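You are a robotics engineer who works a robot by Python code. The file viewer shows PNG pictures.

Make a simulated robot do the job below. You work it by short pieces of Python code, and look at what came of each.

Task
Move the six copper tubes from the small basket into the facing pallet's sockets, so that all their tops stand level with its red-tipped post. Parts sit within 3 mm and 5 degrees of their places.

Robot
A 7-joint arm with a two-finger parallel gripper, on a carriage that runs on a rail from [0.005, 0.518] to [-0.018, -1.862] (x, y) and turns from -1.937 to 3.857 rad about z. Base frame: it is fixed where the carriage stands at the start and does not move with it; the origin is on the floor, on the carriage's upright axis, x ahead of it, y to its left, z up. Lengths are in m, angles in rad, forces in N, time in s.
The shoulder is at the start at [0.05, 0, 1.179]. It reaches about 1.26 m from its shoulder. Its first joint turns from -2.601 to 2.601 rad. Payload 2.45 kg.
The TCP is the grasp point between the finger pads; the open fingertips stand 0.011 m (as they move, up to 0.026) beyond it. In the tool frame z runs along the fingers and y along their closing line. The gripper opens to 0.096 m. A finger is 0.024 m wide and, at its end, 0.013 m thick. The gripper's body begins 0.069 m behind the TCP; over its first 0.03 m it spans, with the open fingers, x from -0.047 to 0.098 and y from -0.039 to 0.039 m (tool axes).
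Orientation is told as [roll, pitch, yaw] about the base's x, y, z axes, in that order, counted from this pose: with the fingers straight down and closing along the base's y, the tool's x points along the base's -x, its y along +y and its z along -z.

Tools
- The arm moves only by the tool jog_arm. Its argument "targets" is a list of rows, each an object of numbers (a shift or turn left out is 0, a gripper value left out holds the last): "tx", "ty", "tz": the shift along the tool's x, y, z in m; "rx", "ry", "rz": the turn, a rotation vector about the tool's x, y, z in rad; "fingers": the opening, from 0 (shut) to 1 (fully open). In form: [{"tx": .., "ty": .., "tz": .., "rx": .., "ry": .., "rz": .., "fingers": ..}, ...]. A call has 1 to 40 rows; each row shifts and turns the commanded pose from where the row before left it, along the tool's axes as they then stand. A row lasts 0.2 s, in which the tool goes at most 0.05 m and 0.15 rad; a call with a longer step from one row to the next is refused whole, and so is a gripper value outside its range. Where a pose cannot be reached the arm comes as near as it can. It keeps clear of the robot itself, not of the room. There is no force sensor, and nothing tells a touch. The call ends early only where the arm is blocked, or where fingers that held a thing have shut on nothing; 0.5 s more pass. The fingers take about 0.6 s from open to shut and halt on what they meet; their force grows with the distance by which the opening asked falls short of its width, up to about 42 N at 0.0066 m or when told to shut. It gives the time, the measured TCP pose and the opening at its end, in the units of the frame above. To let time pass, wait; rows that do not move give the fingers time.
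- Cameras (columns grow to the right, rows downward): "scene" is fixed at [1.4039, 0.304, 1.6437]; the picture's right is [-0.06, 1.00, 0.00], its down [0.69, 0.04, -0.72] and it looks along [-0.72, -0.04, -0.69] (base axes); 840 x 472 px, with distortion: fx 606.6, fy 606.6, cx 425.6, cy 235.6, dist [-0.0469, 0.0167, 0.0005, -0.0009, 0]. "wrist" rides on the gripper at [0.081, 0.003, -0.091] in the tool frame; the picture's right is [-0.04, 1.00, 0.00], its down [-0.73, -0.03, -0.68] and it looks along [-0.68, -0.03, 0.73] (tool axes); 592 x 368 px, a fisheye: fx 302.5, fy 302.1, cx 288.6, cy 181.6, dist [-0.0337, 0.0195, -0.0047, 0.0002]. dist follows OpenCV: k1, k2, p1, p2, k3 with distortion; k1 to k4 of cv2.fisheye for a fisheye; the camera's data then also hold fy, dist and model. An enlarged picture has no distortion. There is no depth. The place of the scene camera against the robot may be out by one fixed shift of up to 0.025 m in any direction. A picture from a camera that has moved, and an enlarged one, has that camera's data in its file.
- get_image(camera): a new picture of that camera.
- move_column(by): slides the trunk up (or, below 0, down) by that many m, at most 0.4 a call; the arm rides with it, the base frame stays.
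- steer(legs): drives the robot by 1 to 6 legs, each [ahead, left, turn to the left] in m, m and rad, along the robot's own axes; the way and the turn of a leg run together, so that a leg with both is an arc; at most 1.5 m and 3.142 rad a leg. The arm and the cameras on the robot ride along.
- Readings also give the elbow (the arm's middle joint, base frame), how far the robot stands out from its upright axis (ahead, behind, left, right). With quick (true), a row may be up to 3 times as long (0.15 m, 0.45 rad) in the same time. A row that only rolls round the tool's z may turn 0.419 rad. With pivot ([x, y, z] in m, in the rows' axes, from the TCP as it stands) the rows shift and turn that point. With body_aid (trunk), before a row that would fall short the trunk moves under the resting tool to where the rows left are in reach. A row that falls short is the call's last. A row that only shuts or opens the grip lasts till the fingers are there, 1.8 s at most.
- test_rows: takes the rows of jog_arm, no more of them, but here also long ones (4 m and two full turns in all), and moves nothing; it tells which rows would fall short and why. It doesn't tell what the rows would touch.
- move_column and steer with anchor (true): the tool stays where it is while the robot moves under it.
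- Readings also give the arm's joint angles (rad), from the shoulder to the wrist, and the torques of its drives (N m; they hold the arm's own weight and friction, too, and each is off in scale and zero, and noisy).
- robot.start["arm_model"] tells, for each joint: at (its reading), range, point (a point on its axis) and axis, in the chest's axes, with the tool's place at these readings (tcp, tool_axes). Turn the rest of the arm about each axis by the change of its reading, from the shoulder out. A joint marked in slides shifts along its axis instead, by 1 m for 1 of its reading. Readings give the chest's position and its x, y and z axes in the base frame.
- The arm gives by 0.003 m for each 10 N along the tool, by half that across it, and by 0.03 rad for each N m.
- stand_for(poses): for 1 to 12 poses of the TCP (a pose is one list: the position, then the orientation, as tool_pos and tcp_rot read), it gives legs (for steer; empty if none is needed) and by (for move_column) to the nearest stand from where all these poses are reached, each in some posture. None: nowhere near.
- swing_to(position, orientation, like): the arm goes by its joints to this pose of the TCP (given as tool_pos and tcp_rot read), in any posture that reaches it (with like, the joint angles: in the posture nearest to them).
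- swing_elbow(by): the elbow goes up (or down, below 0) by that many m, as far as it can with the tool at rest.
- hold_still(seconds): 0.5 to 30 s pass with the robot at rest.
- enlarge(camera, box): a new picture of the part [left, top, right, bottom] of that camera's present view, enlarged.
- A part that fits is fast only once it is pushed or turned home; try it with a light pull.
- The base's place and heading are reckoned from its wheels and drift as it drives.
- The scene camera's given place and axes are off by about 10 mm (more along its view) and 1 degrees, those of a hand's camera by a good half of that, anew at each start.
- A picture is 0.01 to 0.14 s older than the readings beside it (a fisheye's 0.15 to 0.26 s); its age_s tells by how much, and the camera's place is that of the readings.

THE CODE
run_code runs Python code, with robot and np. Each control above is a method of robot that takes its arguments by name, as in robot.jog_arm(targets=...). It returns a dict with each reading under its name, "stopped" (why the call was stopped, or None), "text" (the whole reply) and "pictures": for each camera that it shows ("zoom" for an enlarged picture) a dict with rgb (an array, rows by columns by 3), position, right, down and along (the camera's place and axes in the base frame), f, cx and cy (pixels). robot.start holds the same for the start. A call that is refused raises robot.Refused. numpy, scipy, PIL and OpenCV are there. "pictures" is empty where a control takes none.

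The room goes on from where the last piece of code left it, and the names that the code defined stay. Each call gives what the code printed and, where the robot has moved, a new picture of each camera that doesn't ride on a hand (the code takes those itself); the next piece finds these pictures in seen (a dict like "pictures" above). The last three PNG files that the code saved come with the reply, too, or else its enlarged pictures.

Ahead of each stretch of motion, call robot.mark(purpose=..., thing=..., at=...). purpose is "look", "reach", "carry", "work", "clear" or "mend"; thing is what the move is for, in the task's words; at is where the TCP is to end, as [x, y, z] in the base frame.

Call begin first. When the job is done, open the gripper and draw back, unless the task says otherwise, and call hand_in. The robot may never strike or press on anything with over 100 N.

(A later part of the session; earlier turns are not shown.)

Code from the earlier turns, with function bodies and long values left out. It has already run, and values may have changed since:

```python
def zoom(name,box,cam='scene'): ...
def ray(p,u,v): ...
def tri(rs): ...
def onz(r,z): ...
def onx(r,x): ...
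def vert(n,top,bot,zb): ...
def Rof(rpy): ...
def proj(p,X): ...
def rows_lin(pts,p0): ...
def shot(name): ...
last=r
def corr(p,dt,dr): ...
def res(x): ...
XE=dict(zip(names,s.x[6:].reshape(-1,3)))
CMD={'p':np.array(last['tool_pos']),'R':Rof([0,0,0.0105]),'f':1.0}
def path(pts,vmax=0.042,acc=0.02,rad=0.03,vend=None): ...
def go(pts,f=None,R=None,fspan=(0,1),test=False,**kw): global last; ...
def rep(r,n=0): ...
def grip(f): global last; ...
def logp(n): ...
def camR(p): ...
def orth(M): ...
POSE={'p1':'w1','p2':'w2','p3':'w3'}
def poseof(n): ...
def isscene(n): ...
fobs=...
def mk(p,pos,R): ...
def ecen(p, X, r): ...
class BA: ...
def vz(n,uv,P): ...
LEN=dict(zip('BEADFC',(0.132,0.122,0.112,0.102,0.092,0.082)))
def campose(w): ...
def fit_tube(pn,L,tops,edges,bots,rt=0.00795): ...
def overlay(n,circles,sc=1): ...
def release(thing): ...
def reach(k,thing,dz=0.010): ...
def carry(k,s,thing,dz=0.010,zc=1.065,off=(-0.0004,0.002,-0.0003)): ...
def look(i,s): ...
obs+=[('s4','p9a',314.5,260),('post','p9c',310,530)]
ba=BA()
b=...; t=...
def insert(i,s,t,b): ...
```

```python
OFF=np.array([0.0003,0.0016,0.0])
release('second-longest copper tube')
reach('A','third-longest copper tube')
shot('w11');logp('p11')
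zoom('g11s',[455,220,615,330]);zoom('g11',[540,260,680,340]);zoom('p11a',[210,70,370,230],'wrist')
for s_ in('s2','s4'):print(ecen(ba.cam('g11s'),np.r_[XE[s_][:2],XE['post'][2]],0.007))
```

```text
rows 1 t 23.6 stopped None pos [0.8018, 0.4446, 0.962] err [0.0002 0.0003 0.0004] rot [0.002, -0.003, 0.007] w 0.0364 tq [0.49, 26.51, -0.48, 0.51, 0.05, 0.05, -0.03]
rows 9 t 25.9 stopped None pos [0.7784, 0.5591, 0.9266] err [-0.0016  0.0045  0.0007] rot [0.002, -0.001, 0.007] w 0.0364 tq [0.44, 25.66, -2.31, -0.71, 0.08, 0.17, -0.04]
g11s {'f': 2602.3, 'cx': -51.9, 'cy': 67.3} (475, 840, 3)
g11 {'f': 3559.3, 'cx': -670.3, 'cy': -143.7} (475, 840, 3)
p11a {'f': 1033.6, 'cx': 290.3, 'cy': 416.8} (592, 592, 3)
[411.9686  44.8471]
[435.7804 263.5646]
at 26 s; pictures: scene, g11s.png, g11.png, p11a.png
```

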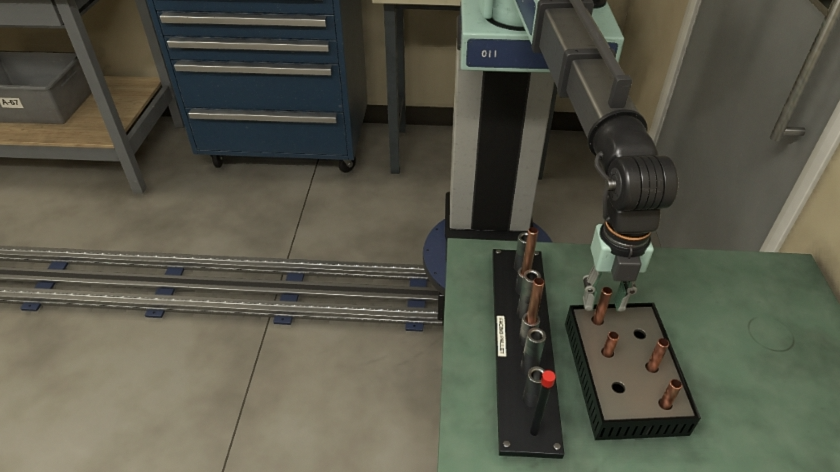

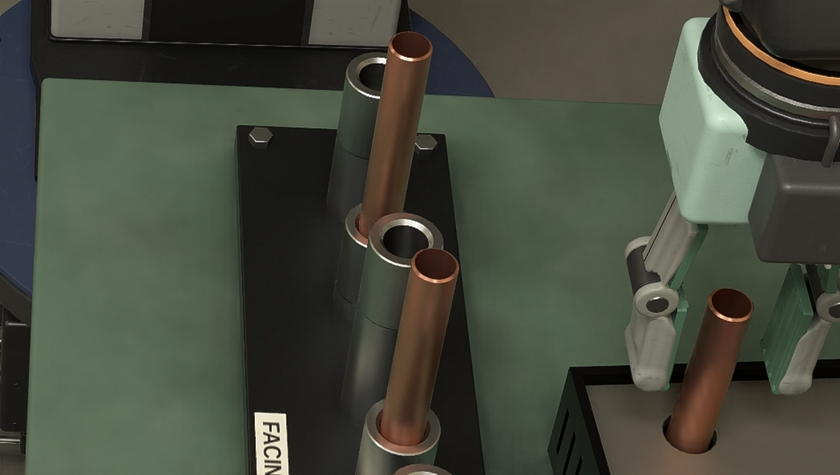

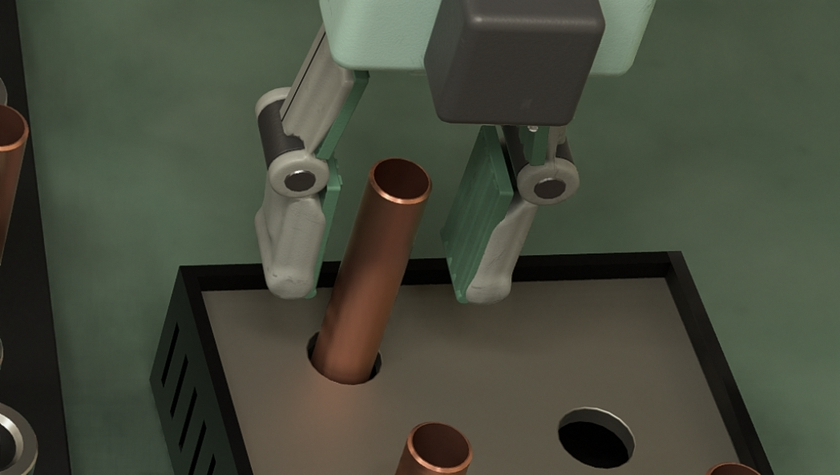

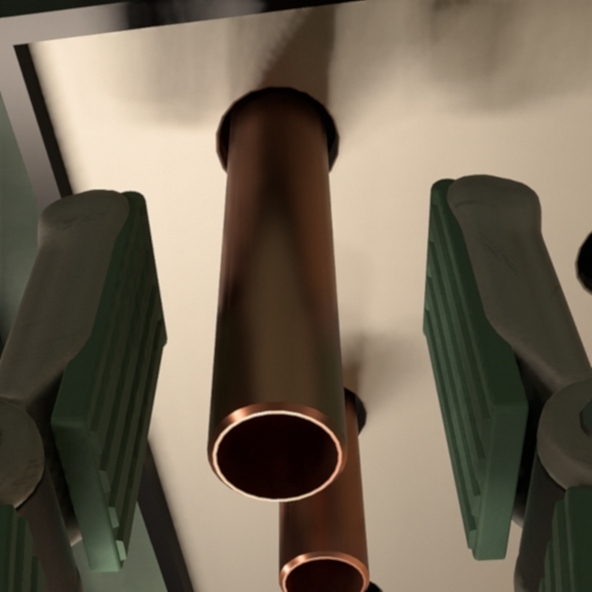

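```python
def close_with(d):
    global last
    d=np.array(d,float);l=CMD['R'].T@d
    r=robot.jog_arm(targets=[dict(tx=float(l[0]),ty=float(l[1]),tz=float(l[2]),fingers=0.26),dict(fingers=0.0)])
    CMD['p']=CMD['p']+d;CMD['f']=0.0;last=r;rep(r,2)
close_with([0.001,-0.0022,0])
carry('A','s6','third-longest copper tube',zc=1.06,off=(0,0.0018,0))
look(12,'s6')
```

```text
rows 2 t 26.8 stopped None pos [0.7811, 0.5554, 0.9254] err [ 0.0001  0.003  -0.0005] rot [0.002, -0.001, 0.007] w 0.0159 tq [0.16, 26.51, -2.49, -0.78, 0.0, 0.08, 0.0]
rows 10 t 29.2 stopped None pos [0.9102, 0.4434, 1.0064] err [0.0011 0.0006 0.0007] rot [0.002, -0.001, 0.007] w 0.0159 tq [0.46, 30.43, 1.06, 1.69, 0.02, 0.17, -0.03]
w12 cam-derived [0.91   0.4428 1.0045] [ 0.0043 -0.0033  0.0095]
g12 {'f': 3548.4, 'cx': -265.5, 'cy': -447.3} (475, 840, 3)
p12a {'f': 1504.1, 'cx': 316.3, 'cy': 877.4} (592, 592, 3)
p12c {'f': 1282.7, 'cx': 289.2, 'cy': 72.9} (592, 592, 3)
at 29 s; pictures: scene, g12.png, p12a.png, p12c.png
```

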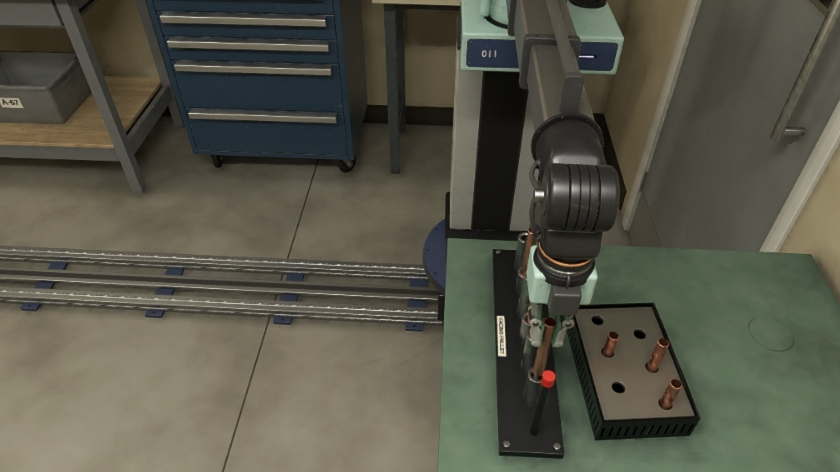

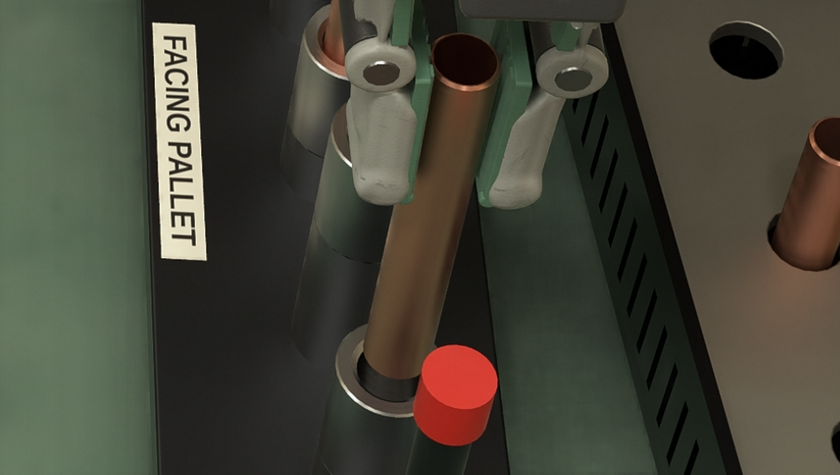

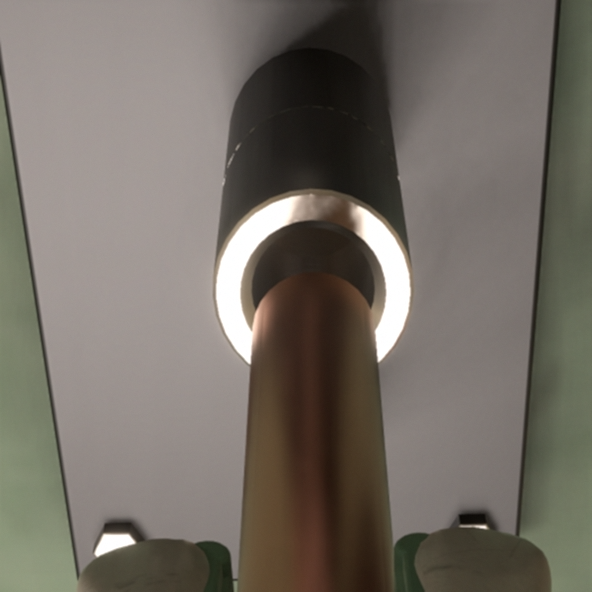

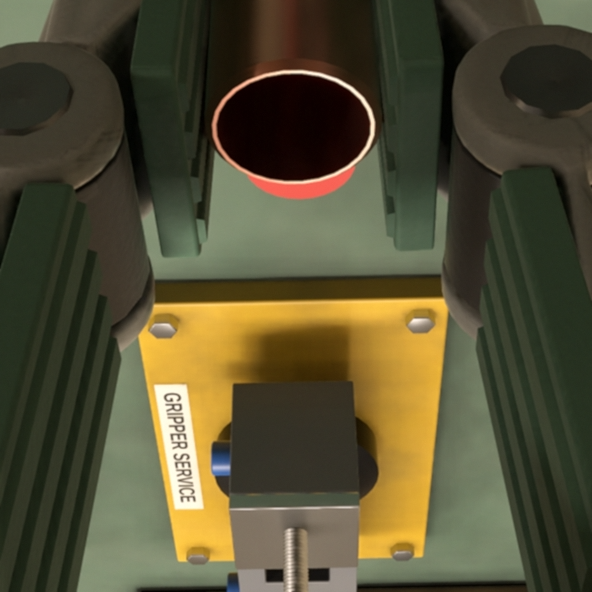

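```python
POSE['p12']='w12'
obs+=[('s6','p12a',313.5,288)]
fobs+=[('g12','pin',-1,-1,.016,381,73),('g12','pin',-1,1,.016,574,80),('g9','pin',-1,-1,.016,381.5,34),('g9','pin',-1,1,.016,557,40),('g4','pin',-1,-1,.016,457,132),('g4','pin',-1,1,.016,625,139)]
ba=BA();XE.update(ba.X);print(ba.sol.cost,ba.e[-1:],ba.fe[-6:],ba.tip)
t,a,b=fit_tube('p12',0.112,[('p12c',294,127),('g12',465,61)],[('p12a',251,355),('p12a',239,580),('p12a',376,350),('p12a',392,570),('g12',364,345),('g12',392,212),('g12',435,335),('g12',467,212)],[('p12a',313,272),('g12',398,379)])
print('offset',b-XE['s6'],XE['post'])
```

```text
89.68151978667916 [array([ 1.4852, -0.0104])] [array([-0.5079,  0.7817]), array([ 5.1507, -0.0323]), array([-0.0339, -0.0729]), array([ 5.589 , -0.6735]), array([-0.3691,  1.7023]), array([4.0622, 0.8354])] {0.016: np.float64(0.026177565311404846), 0.0403: np.float64(0.0260409806306855), 0.0664: np.float64(0.021407332892919868), 0.0962: np.float64(0.011014457821719207)}
tcp [0.91   0.4437 1.0058] [ 0.0044 -0.0027  0.0087] 
in hand [-0.0011  0.     -0.0106  0.005  -0.0018 -0.0007] 
res [-0.4  0.  -0.2  0.2 -0.2 -0.9 -0.1  0.1  0.2 -0.1  0.1 -0.4 -0.5 -1.6 -2.1  0.2 -0.4  0.9  0.  -0.7] 
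top [0.911  0.4437 1.0164] bottom [0.9108 0.444  0.9051] axis [-0.0023  0.0026 -1.    ]
offset [ 0.0015 -0.0003  0.0087] [0.9622 0.4434 0.9727]
at 29 s; pictures: none, as the robot has not moved
```

```python
insert(13,'s6',t,b)
```

```text
rows 6 t 30.8 stopped None pos [0.9076, 0.4446, 0.9644] err [0.0001 0.0015 0.0026] rot [0.002, -0.003, 0.007] w 0.0159 tq [0.17, 28.15, -0.64, 0.49, 0.14, 0.11, -0.03]
g13 {'f': 3548.4, 'cx': -265.5, 'cy': -447.3} (475, 840, 3)
p13c {'f': 1282.7, 'cx': 289.2, 'cy': 72.9} (592, 592, 3)
expected top px [437.4969 176.7176]
at 31 s; pictures: scene, w13.png, g13.png, p13c.png
```

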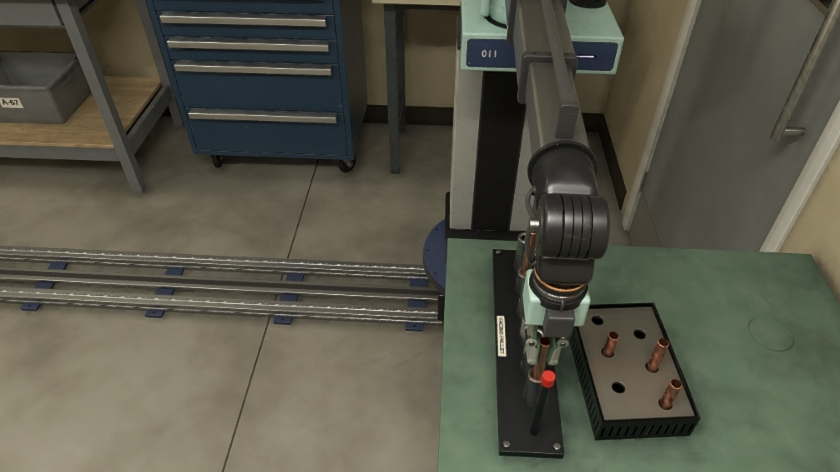

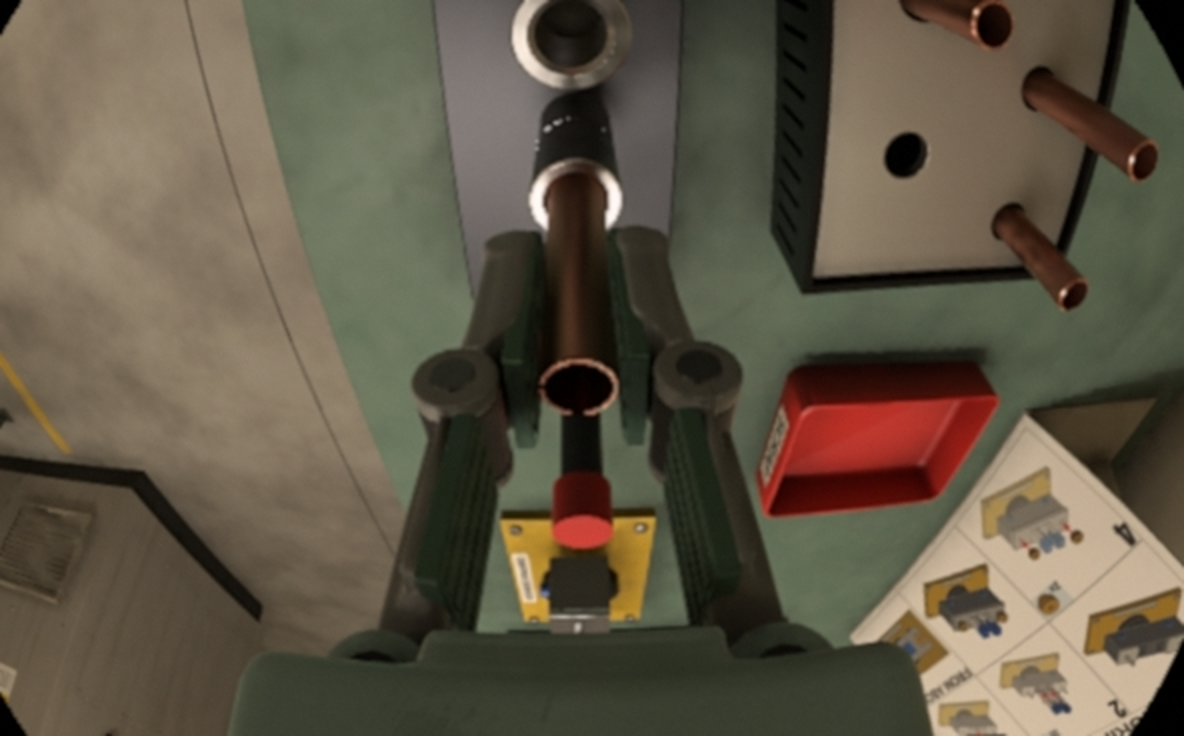

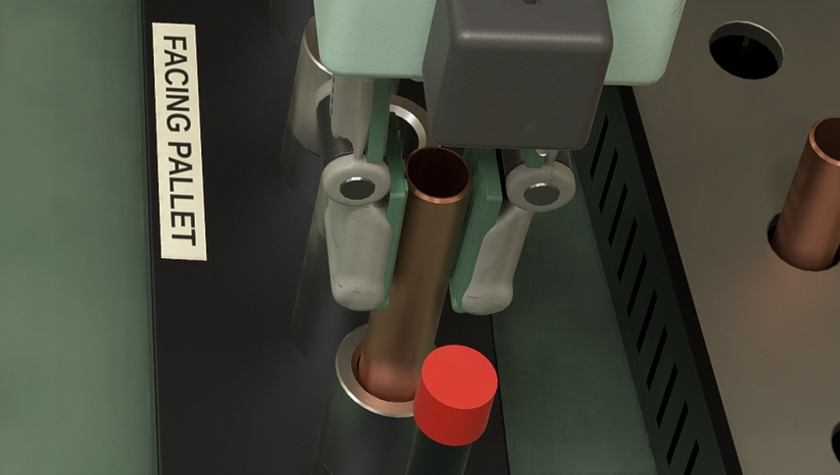

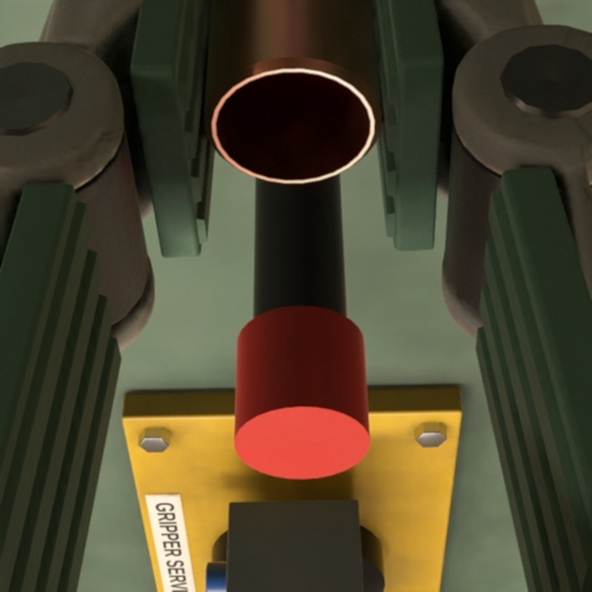

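```python
OFF=np.array([-0.0005,0.0026,0.0003])
release('third-longest copper tube')
reach('D','fourth-longest copper tube')
def basketlook(i,k):
    shot(f'w{i}');logp(f'p{i}');print('to tube',XE[k]-np.array(last['tool_pos']))
    u,v=proj(corr(robot.start['pictures']['scene'],ba.x[:3],ba.x[3:6]),XE[k])[0];u=int(u);v=int(v)
    zoom(f'g{i}s',[455,220,615,410]);zoom(f'g{i}',[u-70,v-35,u+70,v+45]);zoom(f'p{i}a',[210,70,370,230],'wrist')
basketlook(14,'D')
```

```text
rows 1 t 31.6 stopped None pos [0.908, 0.4443, 0.9623] err [0.0005 0.0012 0.0005] rot [0.002, -0.003, 0.007] w 0.0361 tq [0.68, 30.46, -0.76, 0.33, 0.05, 0.06, -0.04]
rows 11 t 34.3 stopped None pos [0.8666, 0.6217, 0.9151] err [-0.0008  0.0004 -0.0003] rot [0.002, -0.003, 0.007] w 0.0361 tq [0.73, 29.02, -2.46, -0.96, 0.05, 0.18, -0.06]
to tube [0.0003 0.0022 0.0106]
g14s {'f': 1503.3, 'cx': 146.7, 'cy': 38.9} (475, 840, 3)
g14 {'f': 3519.3, 'cx': -973.1, 'cy': -415.9} (475, 840, 3)
p14a {'f': 1033.6, 'cx': 290.3, 'cy': 416.8} (592, 592, 3)
at 34 s; pictures: scene, g14s.png, g14.png, p14a.png
```

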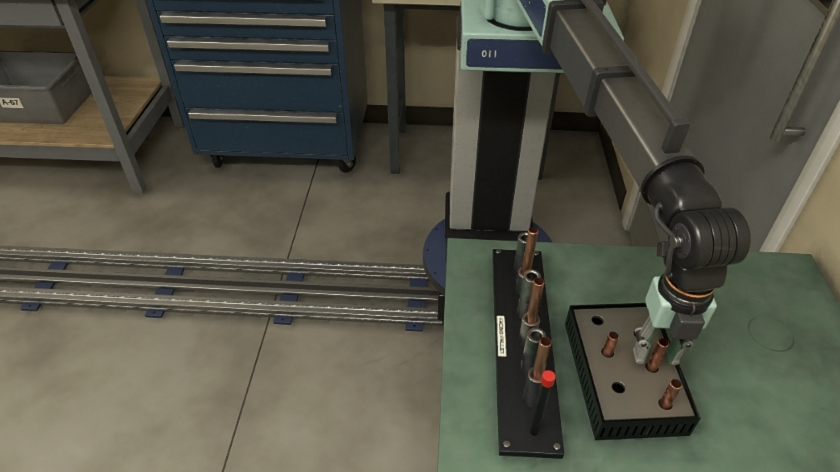

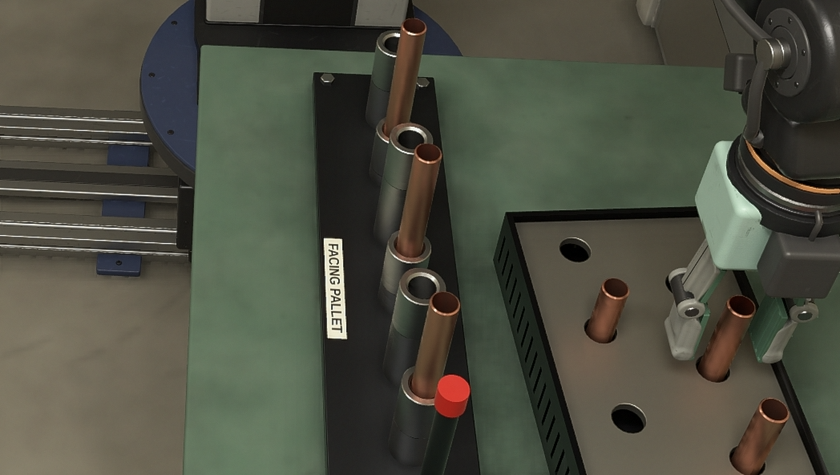

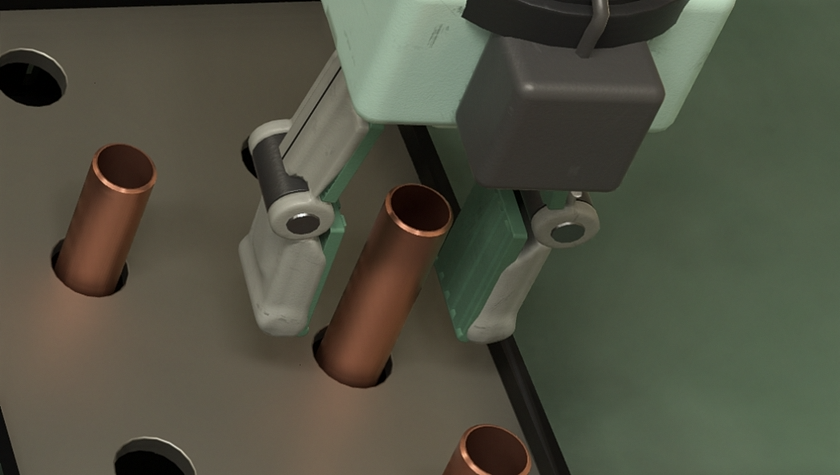

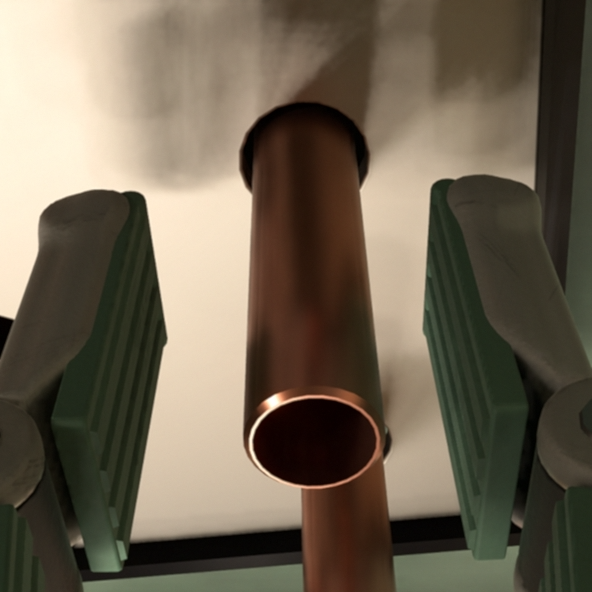

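```python
def carry2(k,s,thing,dz=0.010,zc=1.04,off=(-0.0003,0.0016,0),dx=0.015):
    c=CMD['p'].copy()
    tgt=XE[s]+[0,0,LEN[k]-dz+0.007]
    robot.mark(purpose='carry',thing=thing,at=(tgt-[0,0,0.042]).tolist())
    tgt=tgt-off
    go([[c[0],c[1],zc-0.005],[tgt[0]+dx,tgt[1]+0.06,zc],[tgt[0],tgt[1],zc],tgt],rad=[0.04,0.05,0.025],acc=0.015)
close_with([0,0.002,0])
carry2('D','s1','fourth-longest copper tube',dz=0.011,dx=0.03)
look(15,'s1')
```

```text
rows 2 t 34.9 stopped None pos [0.8684, 0.6228, 0.915] err [ 0.001  -0.0005 -0.0004] rot [0.002, -0.003, 0.007] w 0.0161 tq [0.14, 29.8, -2.74, -0.99, 0.05, 0.04, -0.01]
rows 13 t 38.0 stopped None pos [0.6378, 0.4466, 1.0033] err [-0.0015  0.0006 -0.001 ] rot [0.002, -0.003, 0.007] w 0.0161 tq [0.04, 20.44, 1.99, 2.39, -0.01, 0.18, 0.02]
w15 cam-derived [0.6384 0.4462 1.0033] [ 0.0039 -0.0022  0.0098]
g15 {'f': 3581.5, 'cx': -205.3, 'cy': 359.5} (475, 840, 3)
p15a {'f': 1504.1, 'cx': 316.3, 'cy': 877.4} (592, 592, 3)
p15c {'f': 1282.7, 'cx': 289.2, 'cy': 72.9} (592, 592, 3)
at 38 s; pictures: scene, g15.png, p15a.png, p15c.png
```

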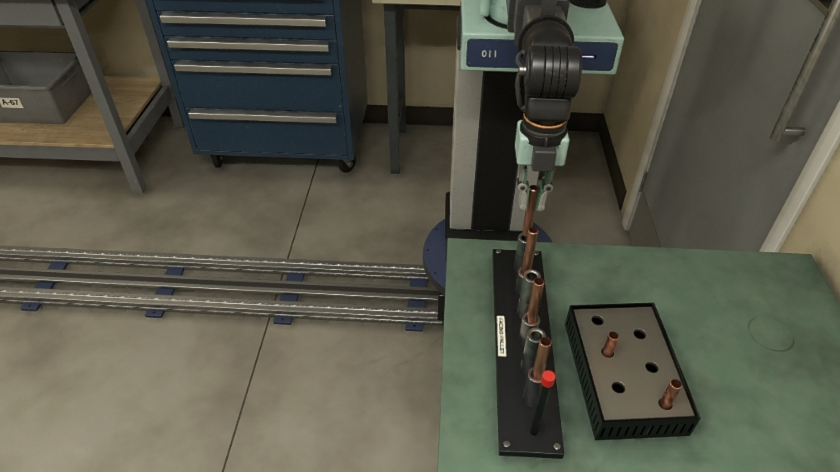

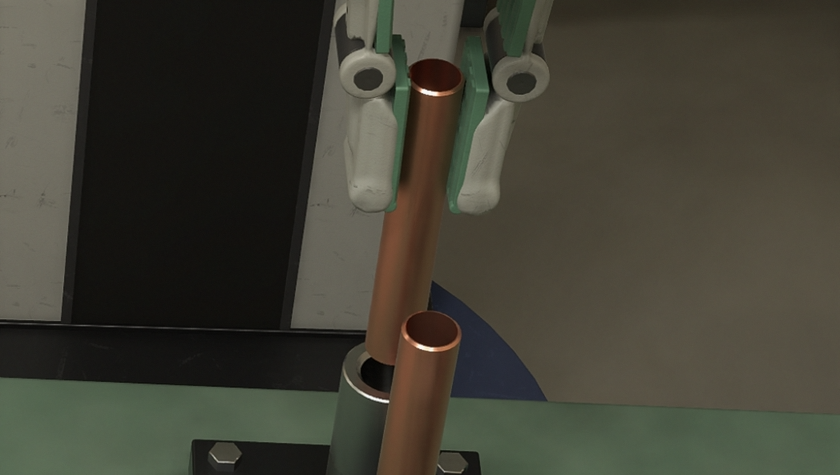

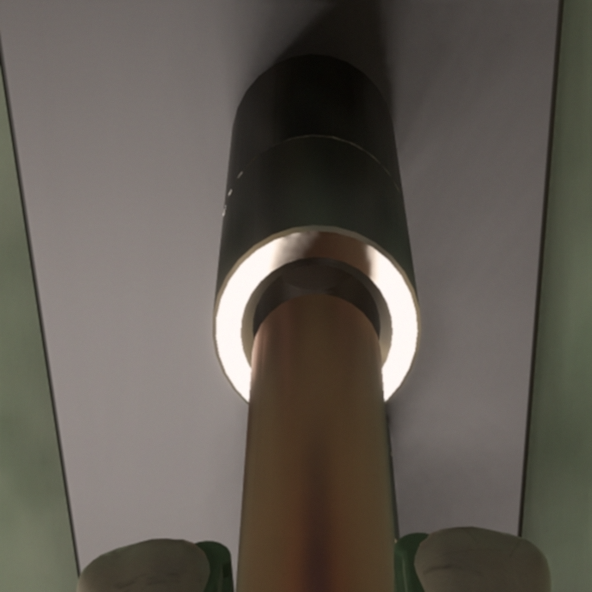

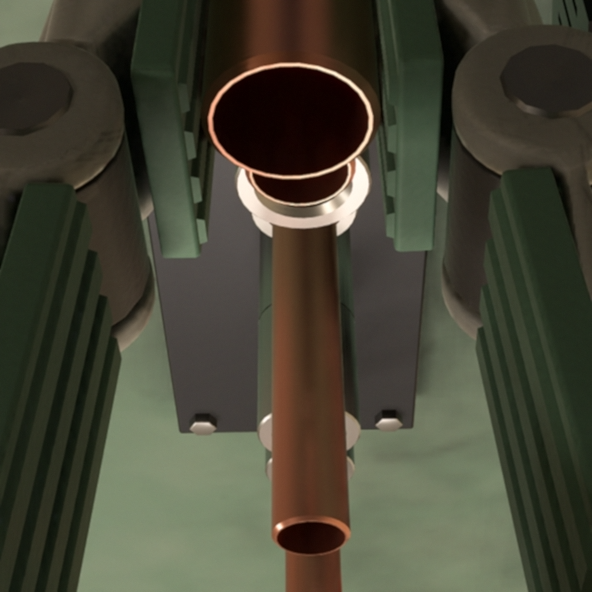

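```python
POSE['p15']='w15'
obs+=[('s1','p15a',316.5,327),('bL','p15c',202.5,427),('bR','p15c',388.5,423.5)]
ba=BA();XE.update(ba.X);print(ba.sol.cost,ba.e[-3:])
t,a,b=fit_tube('p15',0.102,[('p15c',291,121),('g15',436,76)],[('p15a',249,395),('p15a',237,580),('p15a',384,390),('p15a',393,570),('g15',367,335),('g15',385,220),('g15',433,275),('g15',442,215)],[('p15a',316,295),('g15',388,365)])
print('offset',b-XE['s1'])
print('tube in s4',tri([ray(ba.cam('p15c'),311.5,538),ray(ba.cam('g11s'),434.5,266)]))
```

```text
99.7568745594117 [array([0.2206, 0.3457]), array([-0.1616,  0.8251]), array([0.7057, 0.8553])]
tcp [0.6386 0.4468 1.0039] [ 0.0035 -0.0044  0.0093] 
in hand [ 0.0003 -0.0002 -0.0111  0.0029  0.0044 -0.0005] 
res [ 0.1 -0.4 -0.3  0.1  0.4 -0.7 -0.2  0.1  0.  -0.2  0.8  0.2  0.2 -1.9 -1.1 -1.7  0.2 -1.2 -0.  -0.3] 
top [0.6383 0.4465 1.0151] bottom [0.6384 0.4473 0.9136] axis [ 0.0014  0.0079 -1.    ]
offset [-0.0005 -0.      0.0082]
tube in s4 (array([0.8016, 0.4455, 0.9715]), [0.0002, 0.0002])
at 38 s; pictures: none, as the robot has not moved
```

```python
insert(16,'s1',t+[0,0,0.0008],b-[0,0.0003,0])
```

```text
rows 6 t 39.4 stopped None pos [0.64, 0.4469, 0.9624] err [0.0001 0.0006 0.0015] rot [-0.001, -0.006, 0.009] w 0.0161 tq [-0.62, 18.23, -1.26, -0.24, 0.28, 0.06, 0.04]
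g16 {'f': 3581.5, 'cx': -205.3, 'cy': 359.5} (475, 840, 3)
p16c {'f': 1282.7, 'cx': 289.2, 'cy': 72.9} (592, 592, 3)
expected top px [418.9258 196.1527]
at 39 s; pictures: scene, w16.png, g16.png, p16c.png
```

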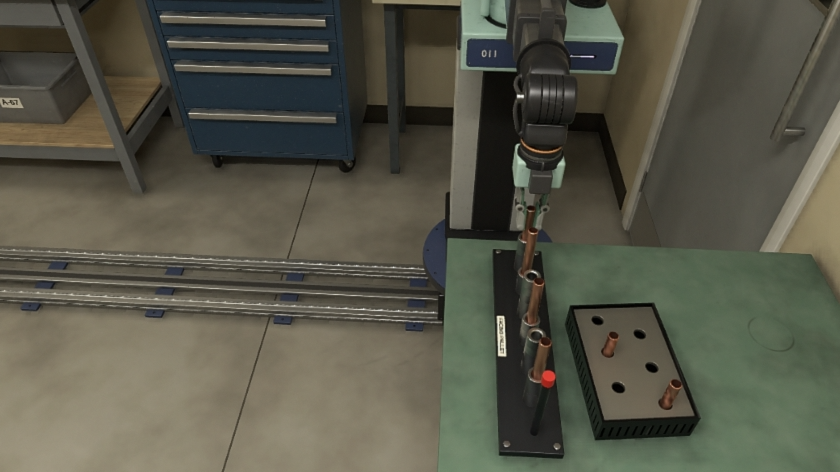

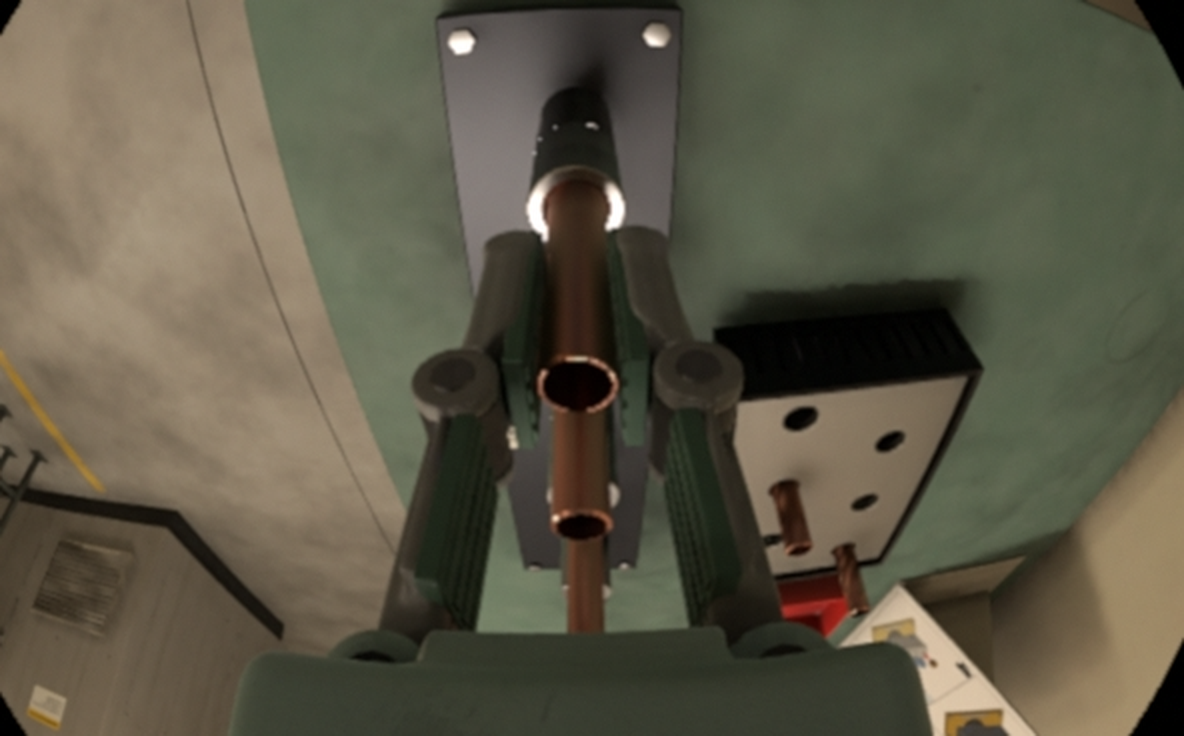

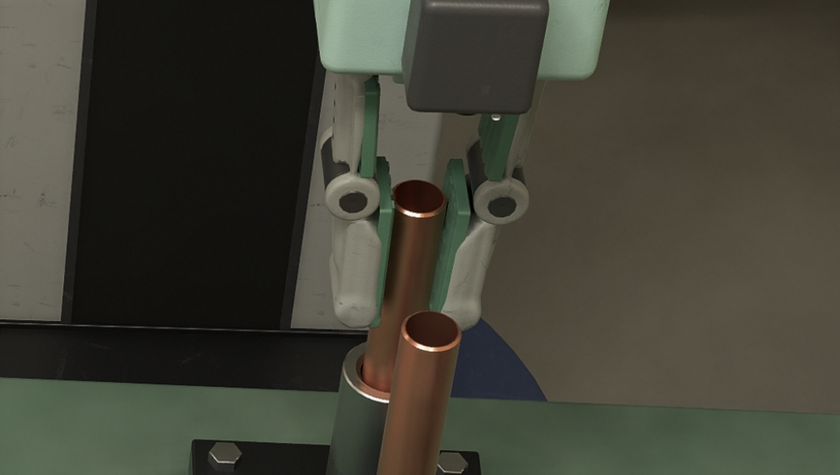

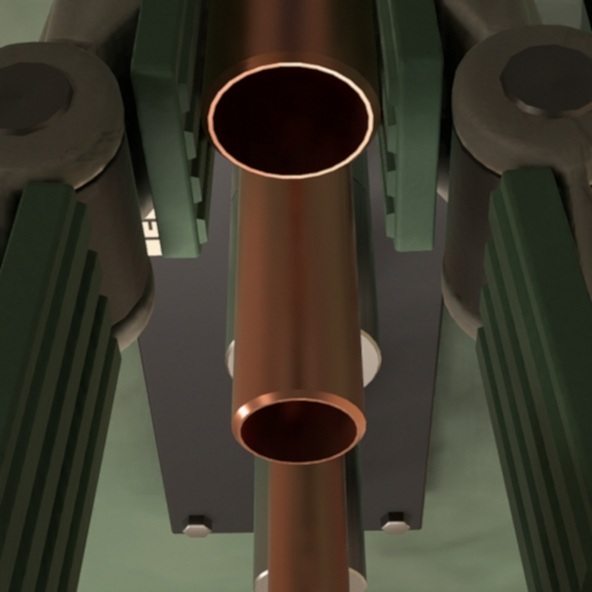

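```python
OFF=np.array([-0.0002,0.0010,0.0])
release('fourth-longest copper tube')
reach('F','second-shortest copper tube')
basketlook(17,'F')
```

```text
rows 1 t 40.1 stopped None pos [0.6408, 0.4472, 0.9605] err [ 0.0009  0.0009 -0.0004] rot [0.006, 0.001, 0.009] w 0.0362 tq [-0.04, 21.17, -0.76, 0.35, -0.02, 0.16, 0.0]
rows 15 t 43.5 stopped None pos [0.9284, 0.6298, 0.9042] err [-0.0009  0.0013 -0.0013] rot [0.004, 0.0, 0.01] w 0.0362 tq [0.79, 31.3, -3.38, -1.61, 0.05, 0.15, -0.06]
to tube [ 0.0007 -0.0003  0.0113]
g17s {'f': 1503.3, 'cx': 146.7, 'cy': 38.9} (475, 840, 3)
g17 {'f': 3490.8, 'cx': -1034.6, 'cy': -650.5} (475, 840, 3)
p17a {'f': 1033.6, 'cx': 290.3, 'cy': 416.8} (592, 592, 3)
at 44 s; pictures: scene, g17s.png, g17.png, p17a.png
```

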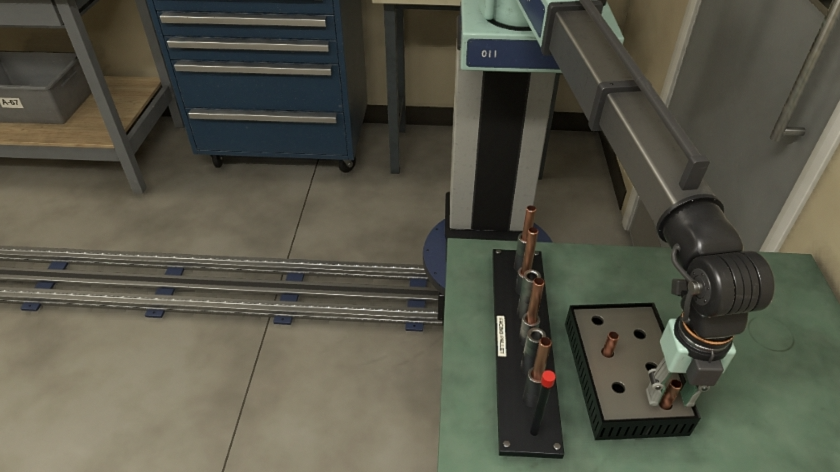

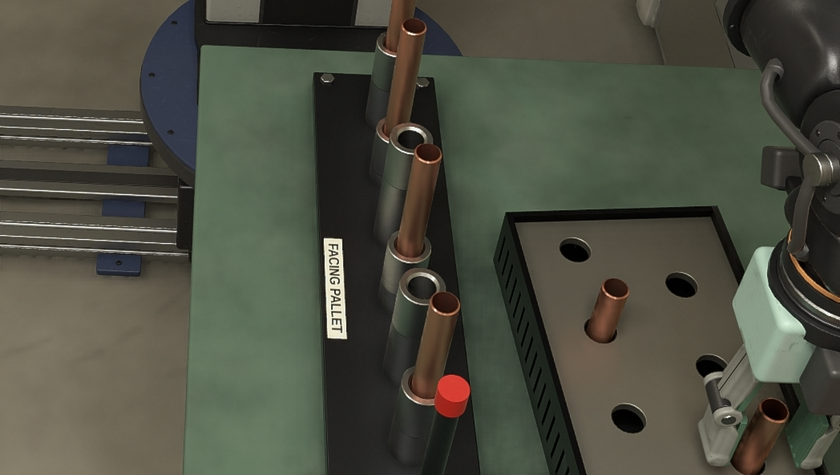

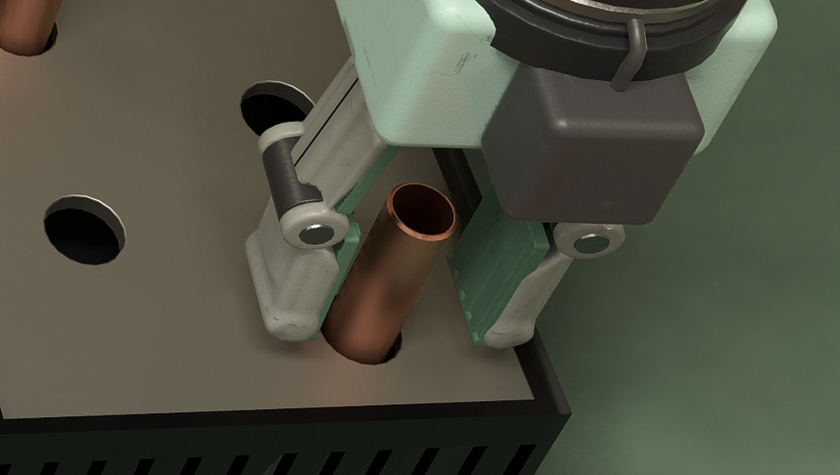

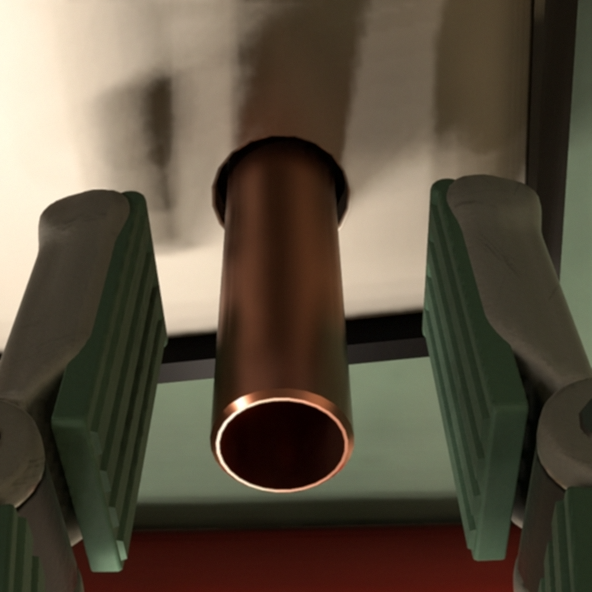

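```python
grip(0.0)
carry2('F','s5','second-shortest copper tube',dz=0.011,dx=0.012,zc=1.035,off=(-0.0005,0.001,-0.0003))
look(18,'s5')
```

```text
rows 1 t 44.3 stopped None pos [0.9284, 0.6297, 0.9041] err [-0.0009  0.0012 -0.0014] rot [0.004, 0.0, 0.01] w 0.016 tq [0.43, 31.76, -3.17, -1.25, 0.12, 0.08, -0.03]
rows 11 t 47.0 stopped None pos [0.8553, 0.4438, 1.0037] err [-0.0006 -0.0002 -0.0007] rot [0.004, 0.0, 0.01] w 0.016 tq [0.12, 28.24, 1.21, 1.75, 0.01, 0.19, 0.0]
w18 cam-derived [0.8568 0.4444 1.004 ] [0.0047 0.0002 0.0084]
g18 {'f': 3566.7, 'cx': -262.4, 'cy': -220.2} (475, 840, 3)
p18a {'f': 1504.1, 'cx': 316.3, 'cy': 877.4} (592, 592, 3)
p18c {'f': 1282.7, 'cx': 289.2, 'cy': 72.9} (592, 592, 3)
at 47 s; pictures: scene, g18.png, p18a.png, p18c.png
```

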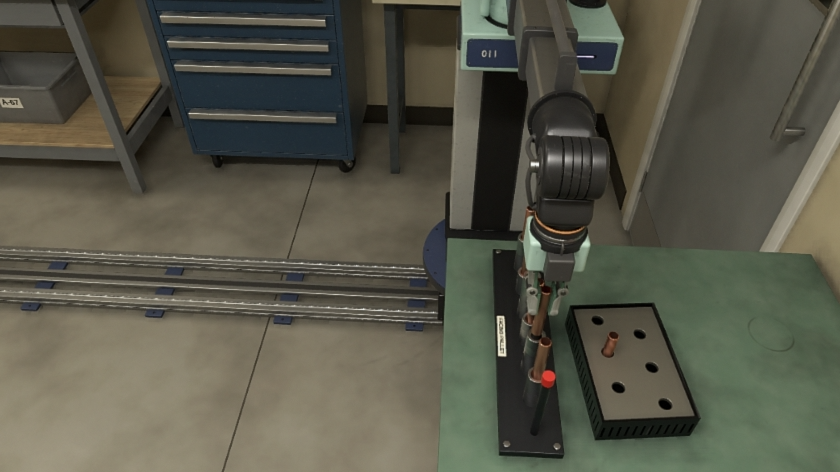

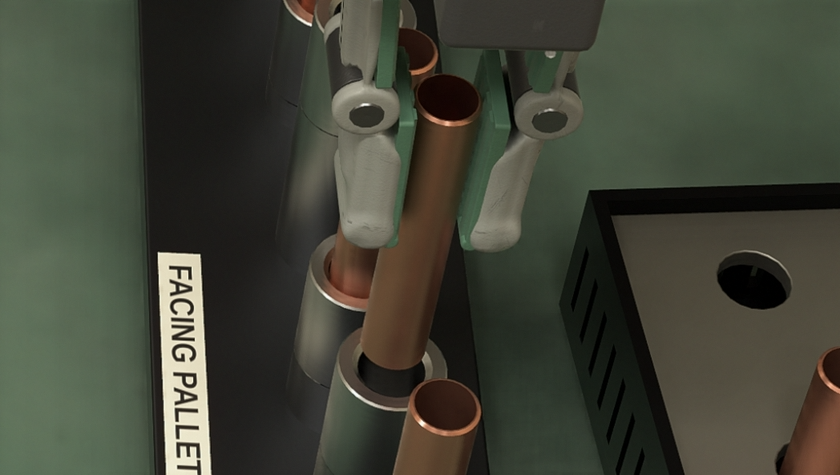

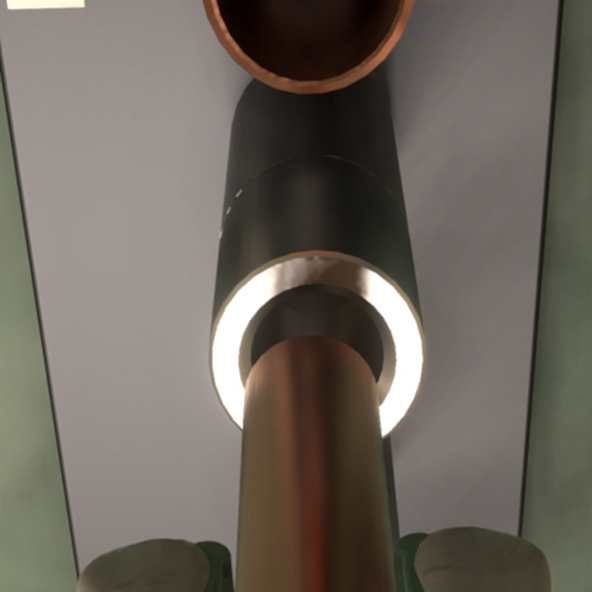

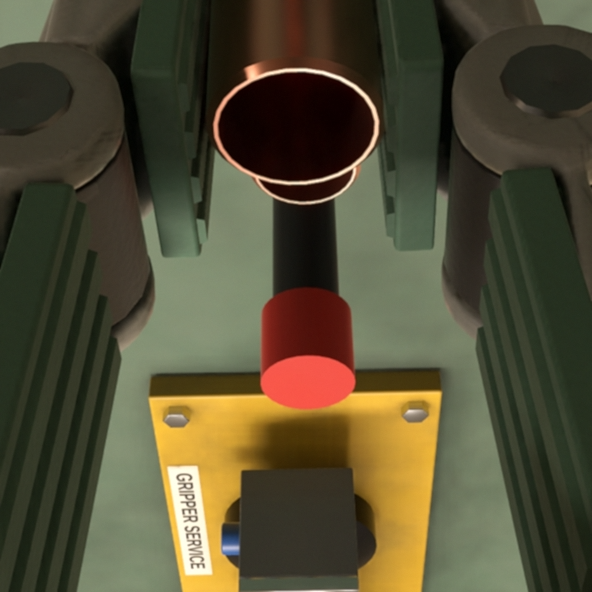

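```python
POSE['p18']='w18'
obs+=[('s5','p18a',317,355),('post','p18c',307.5,381.5)]
ba=BA();XE.update(ba.X);print(ba.sol.cost,ba.e[-2:])
t,a,b=fit_tube('p18',0.092,[('p18c',297,126.5),('g18',449,98.5)],[('p18a',243,425),('p18a',236,580),('p18a',381,425),('p18a',393,570),('g18',361,335),('g18',378,255),('g18',428,335),('g18',447,255)],[('p18a',311,335),('g18',395,369)])
print('offset',b-XE['s5'],XE['post'])
```

```text
104.70787382118743 [array([0.691 , 0.1032]), array([-0.5774,  0.9317])]
tcp [0.8562 0.4442 1.0044] [ 0.0047 -0.0003  0.0086] 
in hand [ 0.0003  0.0002 -0.0118  0.0029 -0.0098 -0.0007] 
res [ 0.1  0.5 -0.5  0.1 -1.  -1.  -0.7  0.   0.4 -0.3 -0.6 -0.5  0.7 -0.5 -0.3  0.3 -1.4 -1.7 -0.4 -0.2] 
top [0.8559 0.4443 1.0162] bottom [0.8556 0.4439 0.9249] axis [-0.0026 -0.0052 -1.    ]
offset [ 0.0005 -0.001   0.009 ] [0.9622 0.4434 0.9723]
at 47 s; pictures: none, as the robot has not moved
```

```python
insert(19,'s5',t+[0,0,0.0005],b)
```

```text
rows 6 t 48.4 stopped None pos [0.8562, 0.4451, 0.9618] err [0.0007 0.     0.0016] rot [0.002, -0.003, 0.009] w 0.016 tq [-1.32, 25.22, -3.07, -2.01, 0.46, -0.41, 0.0]
g19 {'f': 3566.7, 'cx': -262.4, 'cy': -220.2} (475, 840, 3)
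p19c {'f': 1282.7, 'cx': 289.2, 'cy': 72.9} (592, 592, 3)
expected top px [424.2274 219.8482]
at 48 s; pictures: scene, w19.png, g19.png, p19c.png
```

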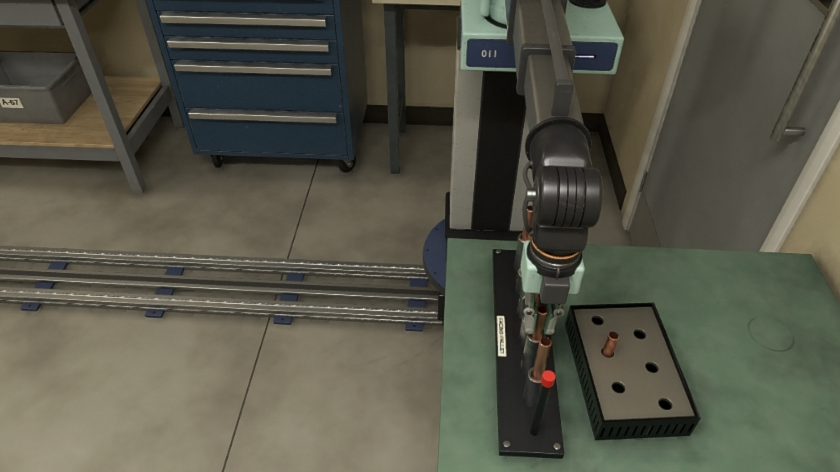

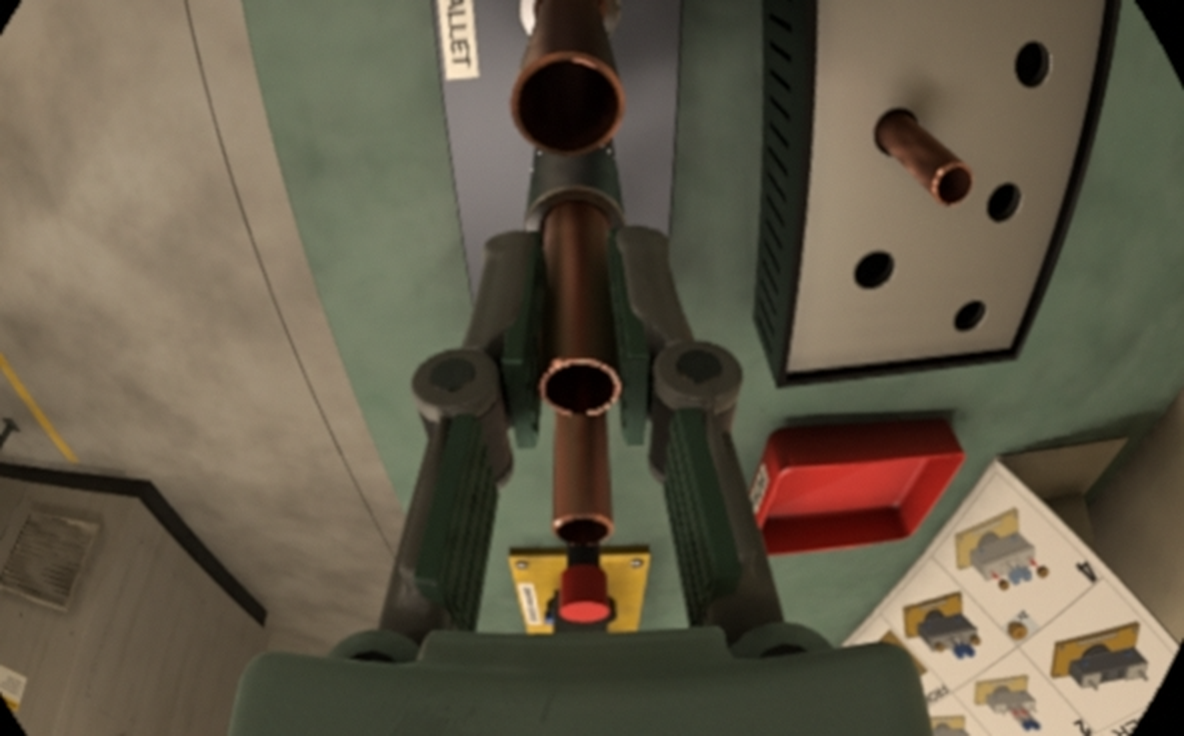

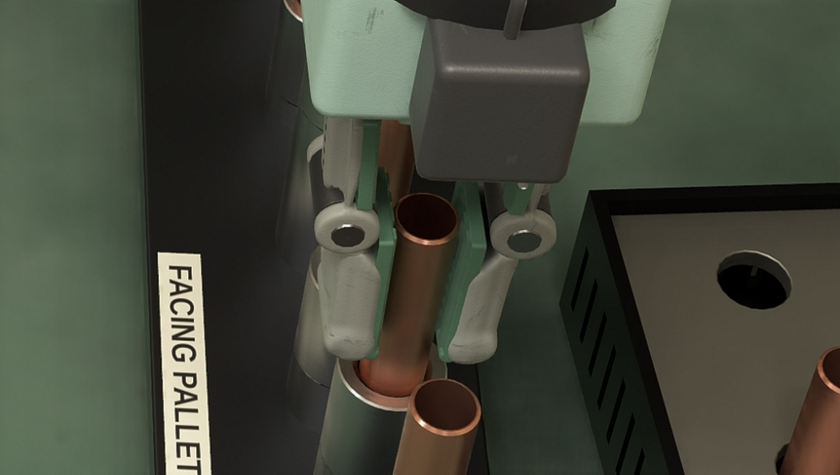

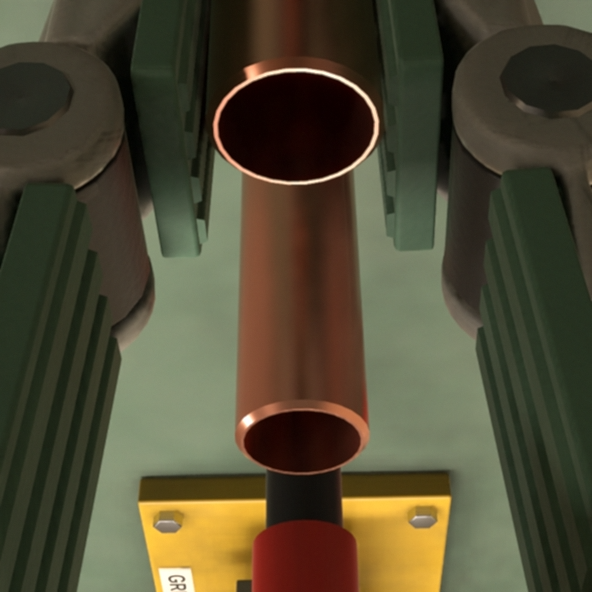

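```python
OFF=np.array([-0.0003,0.0012,-0.0005])
release('second-shortest copper tube')
reach('C','shortest copper tube',dz=0.005)
basketlook(20,'C')
```

```text
rows 1 t 49.2 stopped None pos [0.8542, 0.4473, 0.9592] err [-0.0013  0.0022 -0.001 ] rot [0.002, -0.005, 0.009] w 0.0366 tq [0.84, 28.6, -0.31, 0.67, 0.1, 0.0, -0.03]
rows 10 t 51.7 stopped None pos [0.8442, 0.563, 0.9011] err [0.0015 0.0027 0.0007] rot [0.002, -0.003, 0.009] w 0.0366 tq [0.33, 27.87, -3.26, -1.42, 0.07, 0.19, -0.04]
to tube [-0.0018 -0.0015  0.0038]
g20s {'f': 1503.3, 'cx': 146.7, 'cy': 38.9} (475, 840, 3)
g20 {'f': 3537.5, 'cx': -682.6, 'cy': -376.7} (475, 840, 3)
p20a {'f': 1033.6, 'cx': 290.3, 'cy': 416.8} (592, 592, 3)
at 52 s; pictures: scene, g20s.png, g20.png, p20a.png
```

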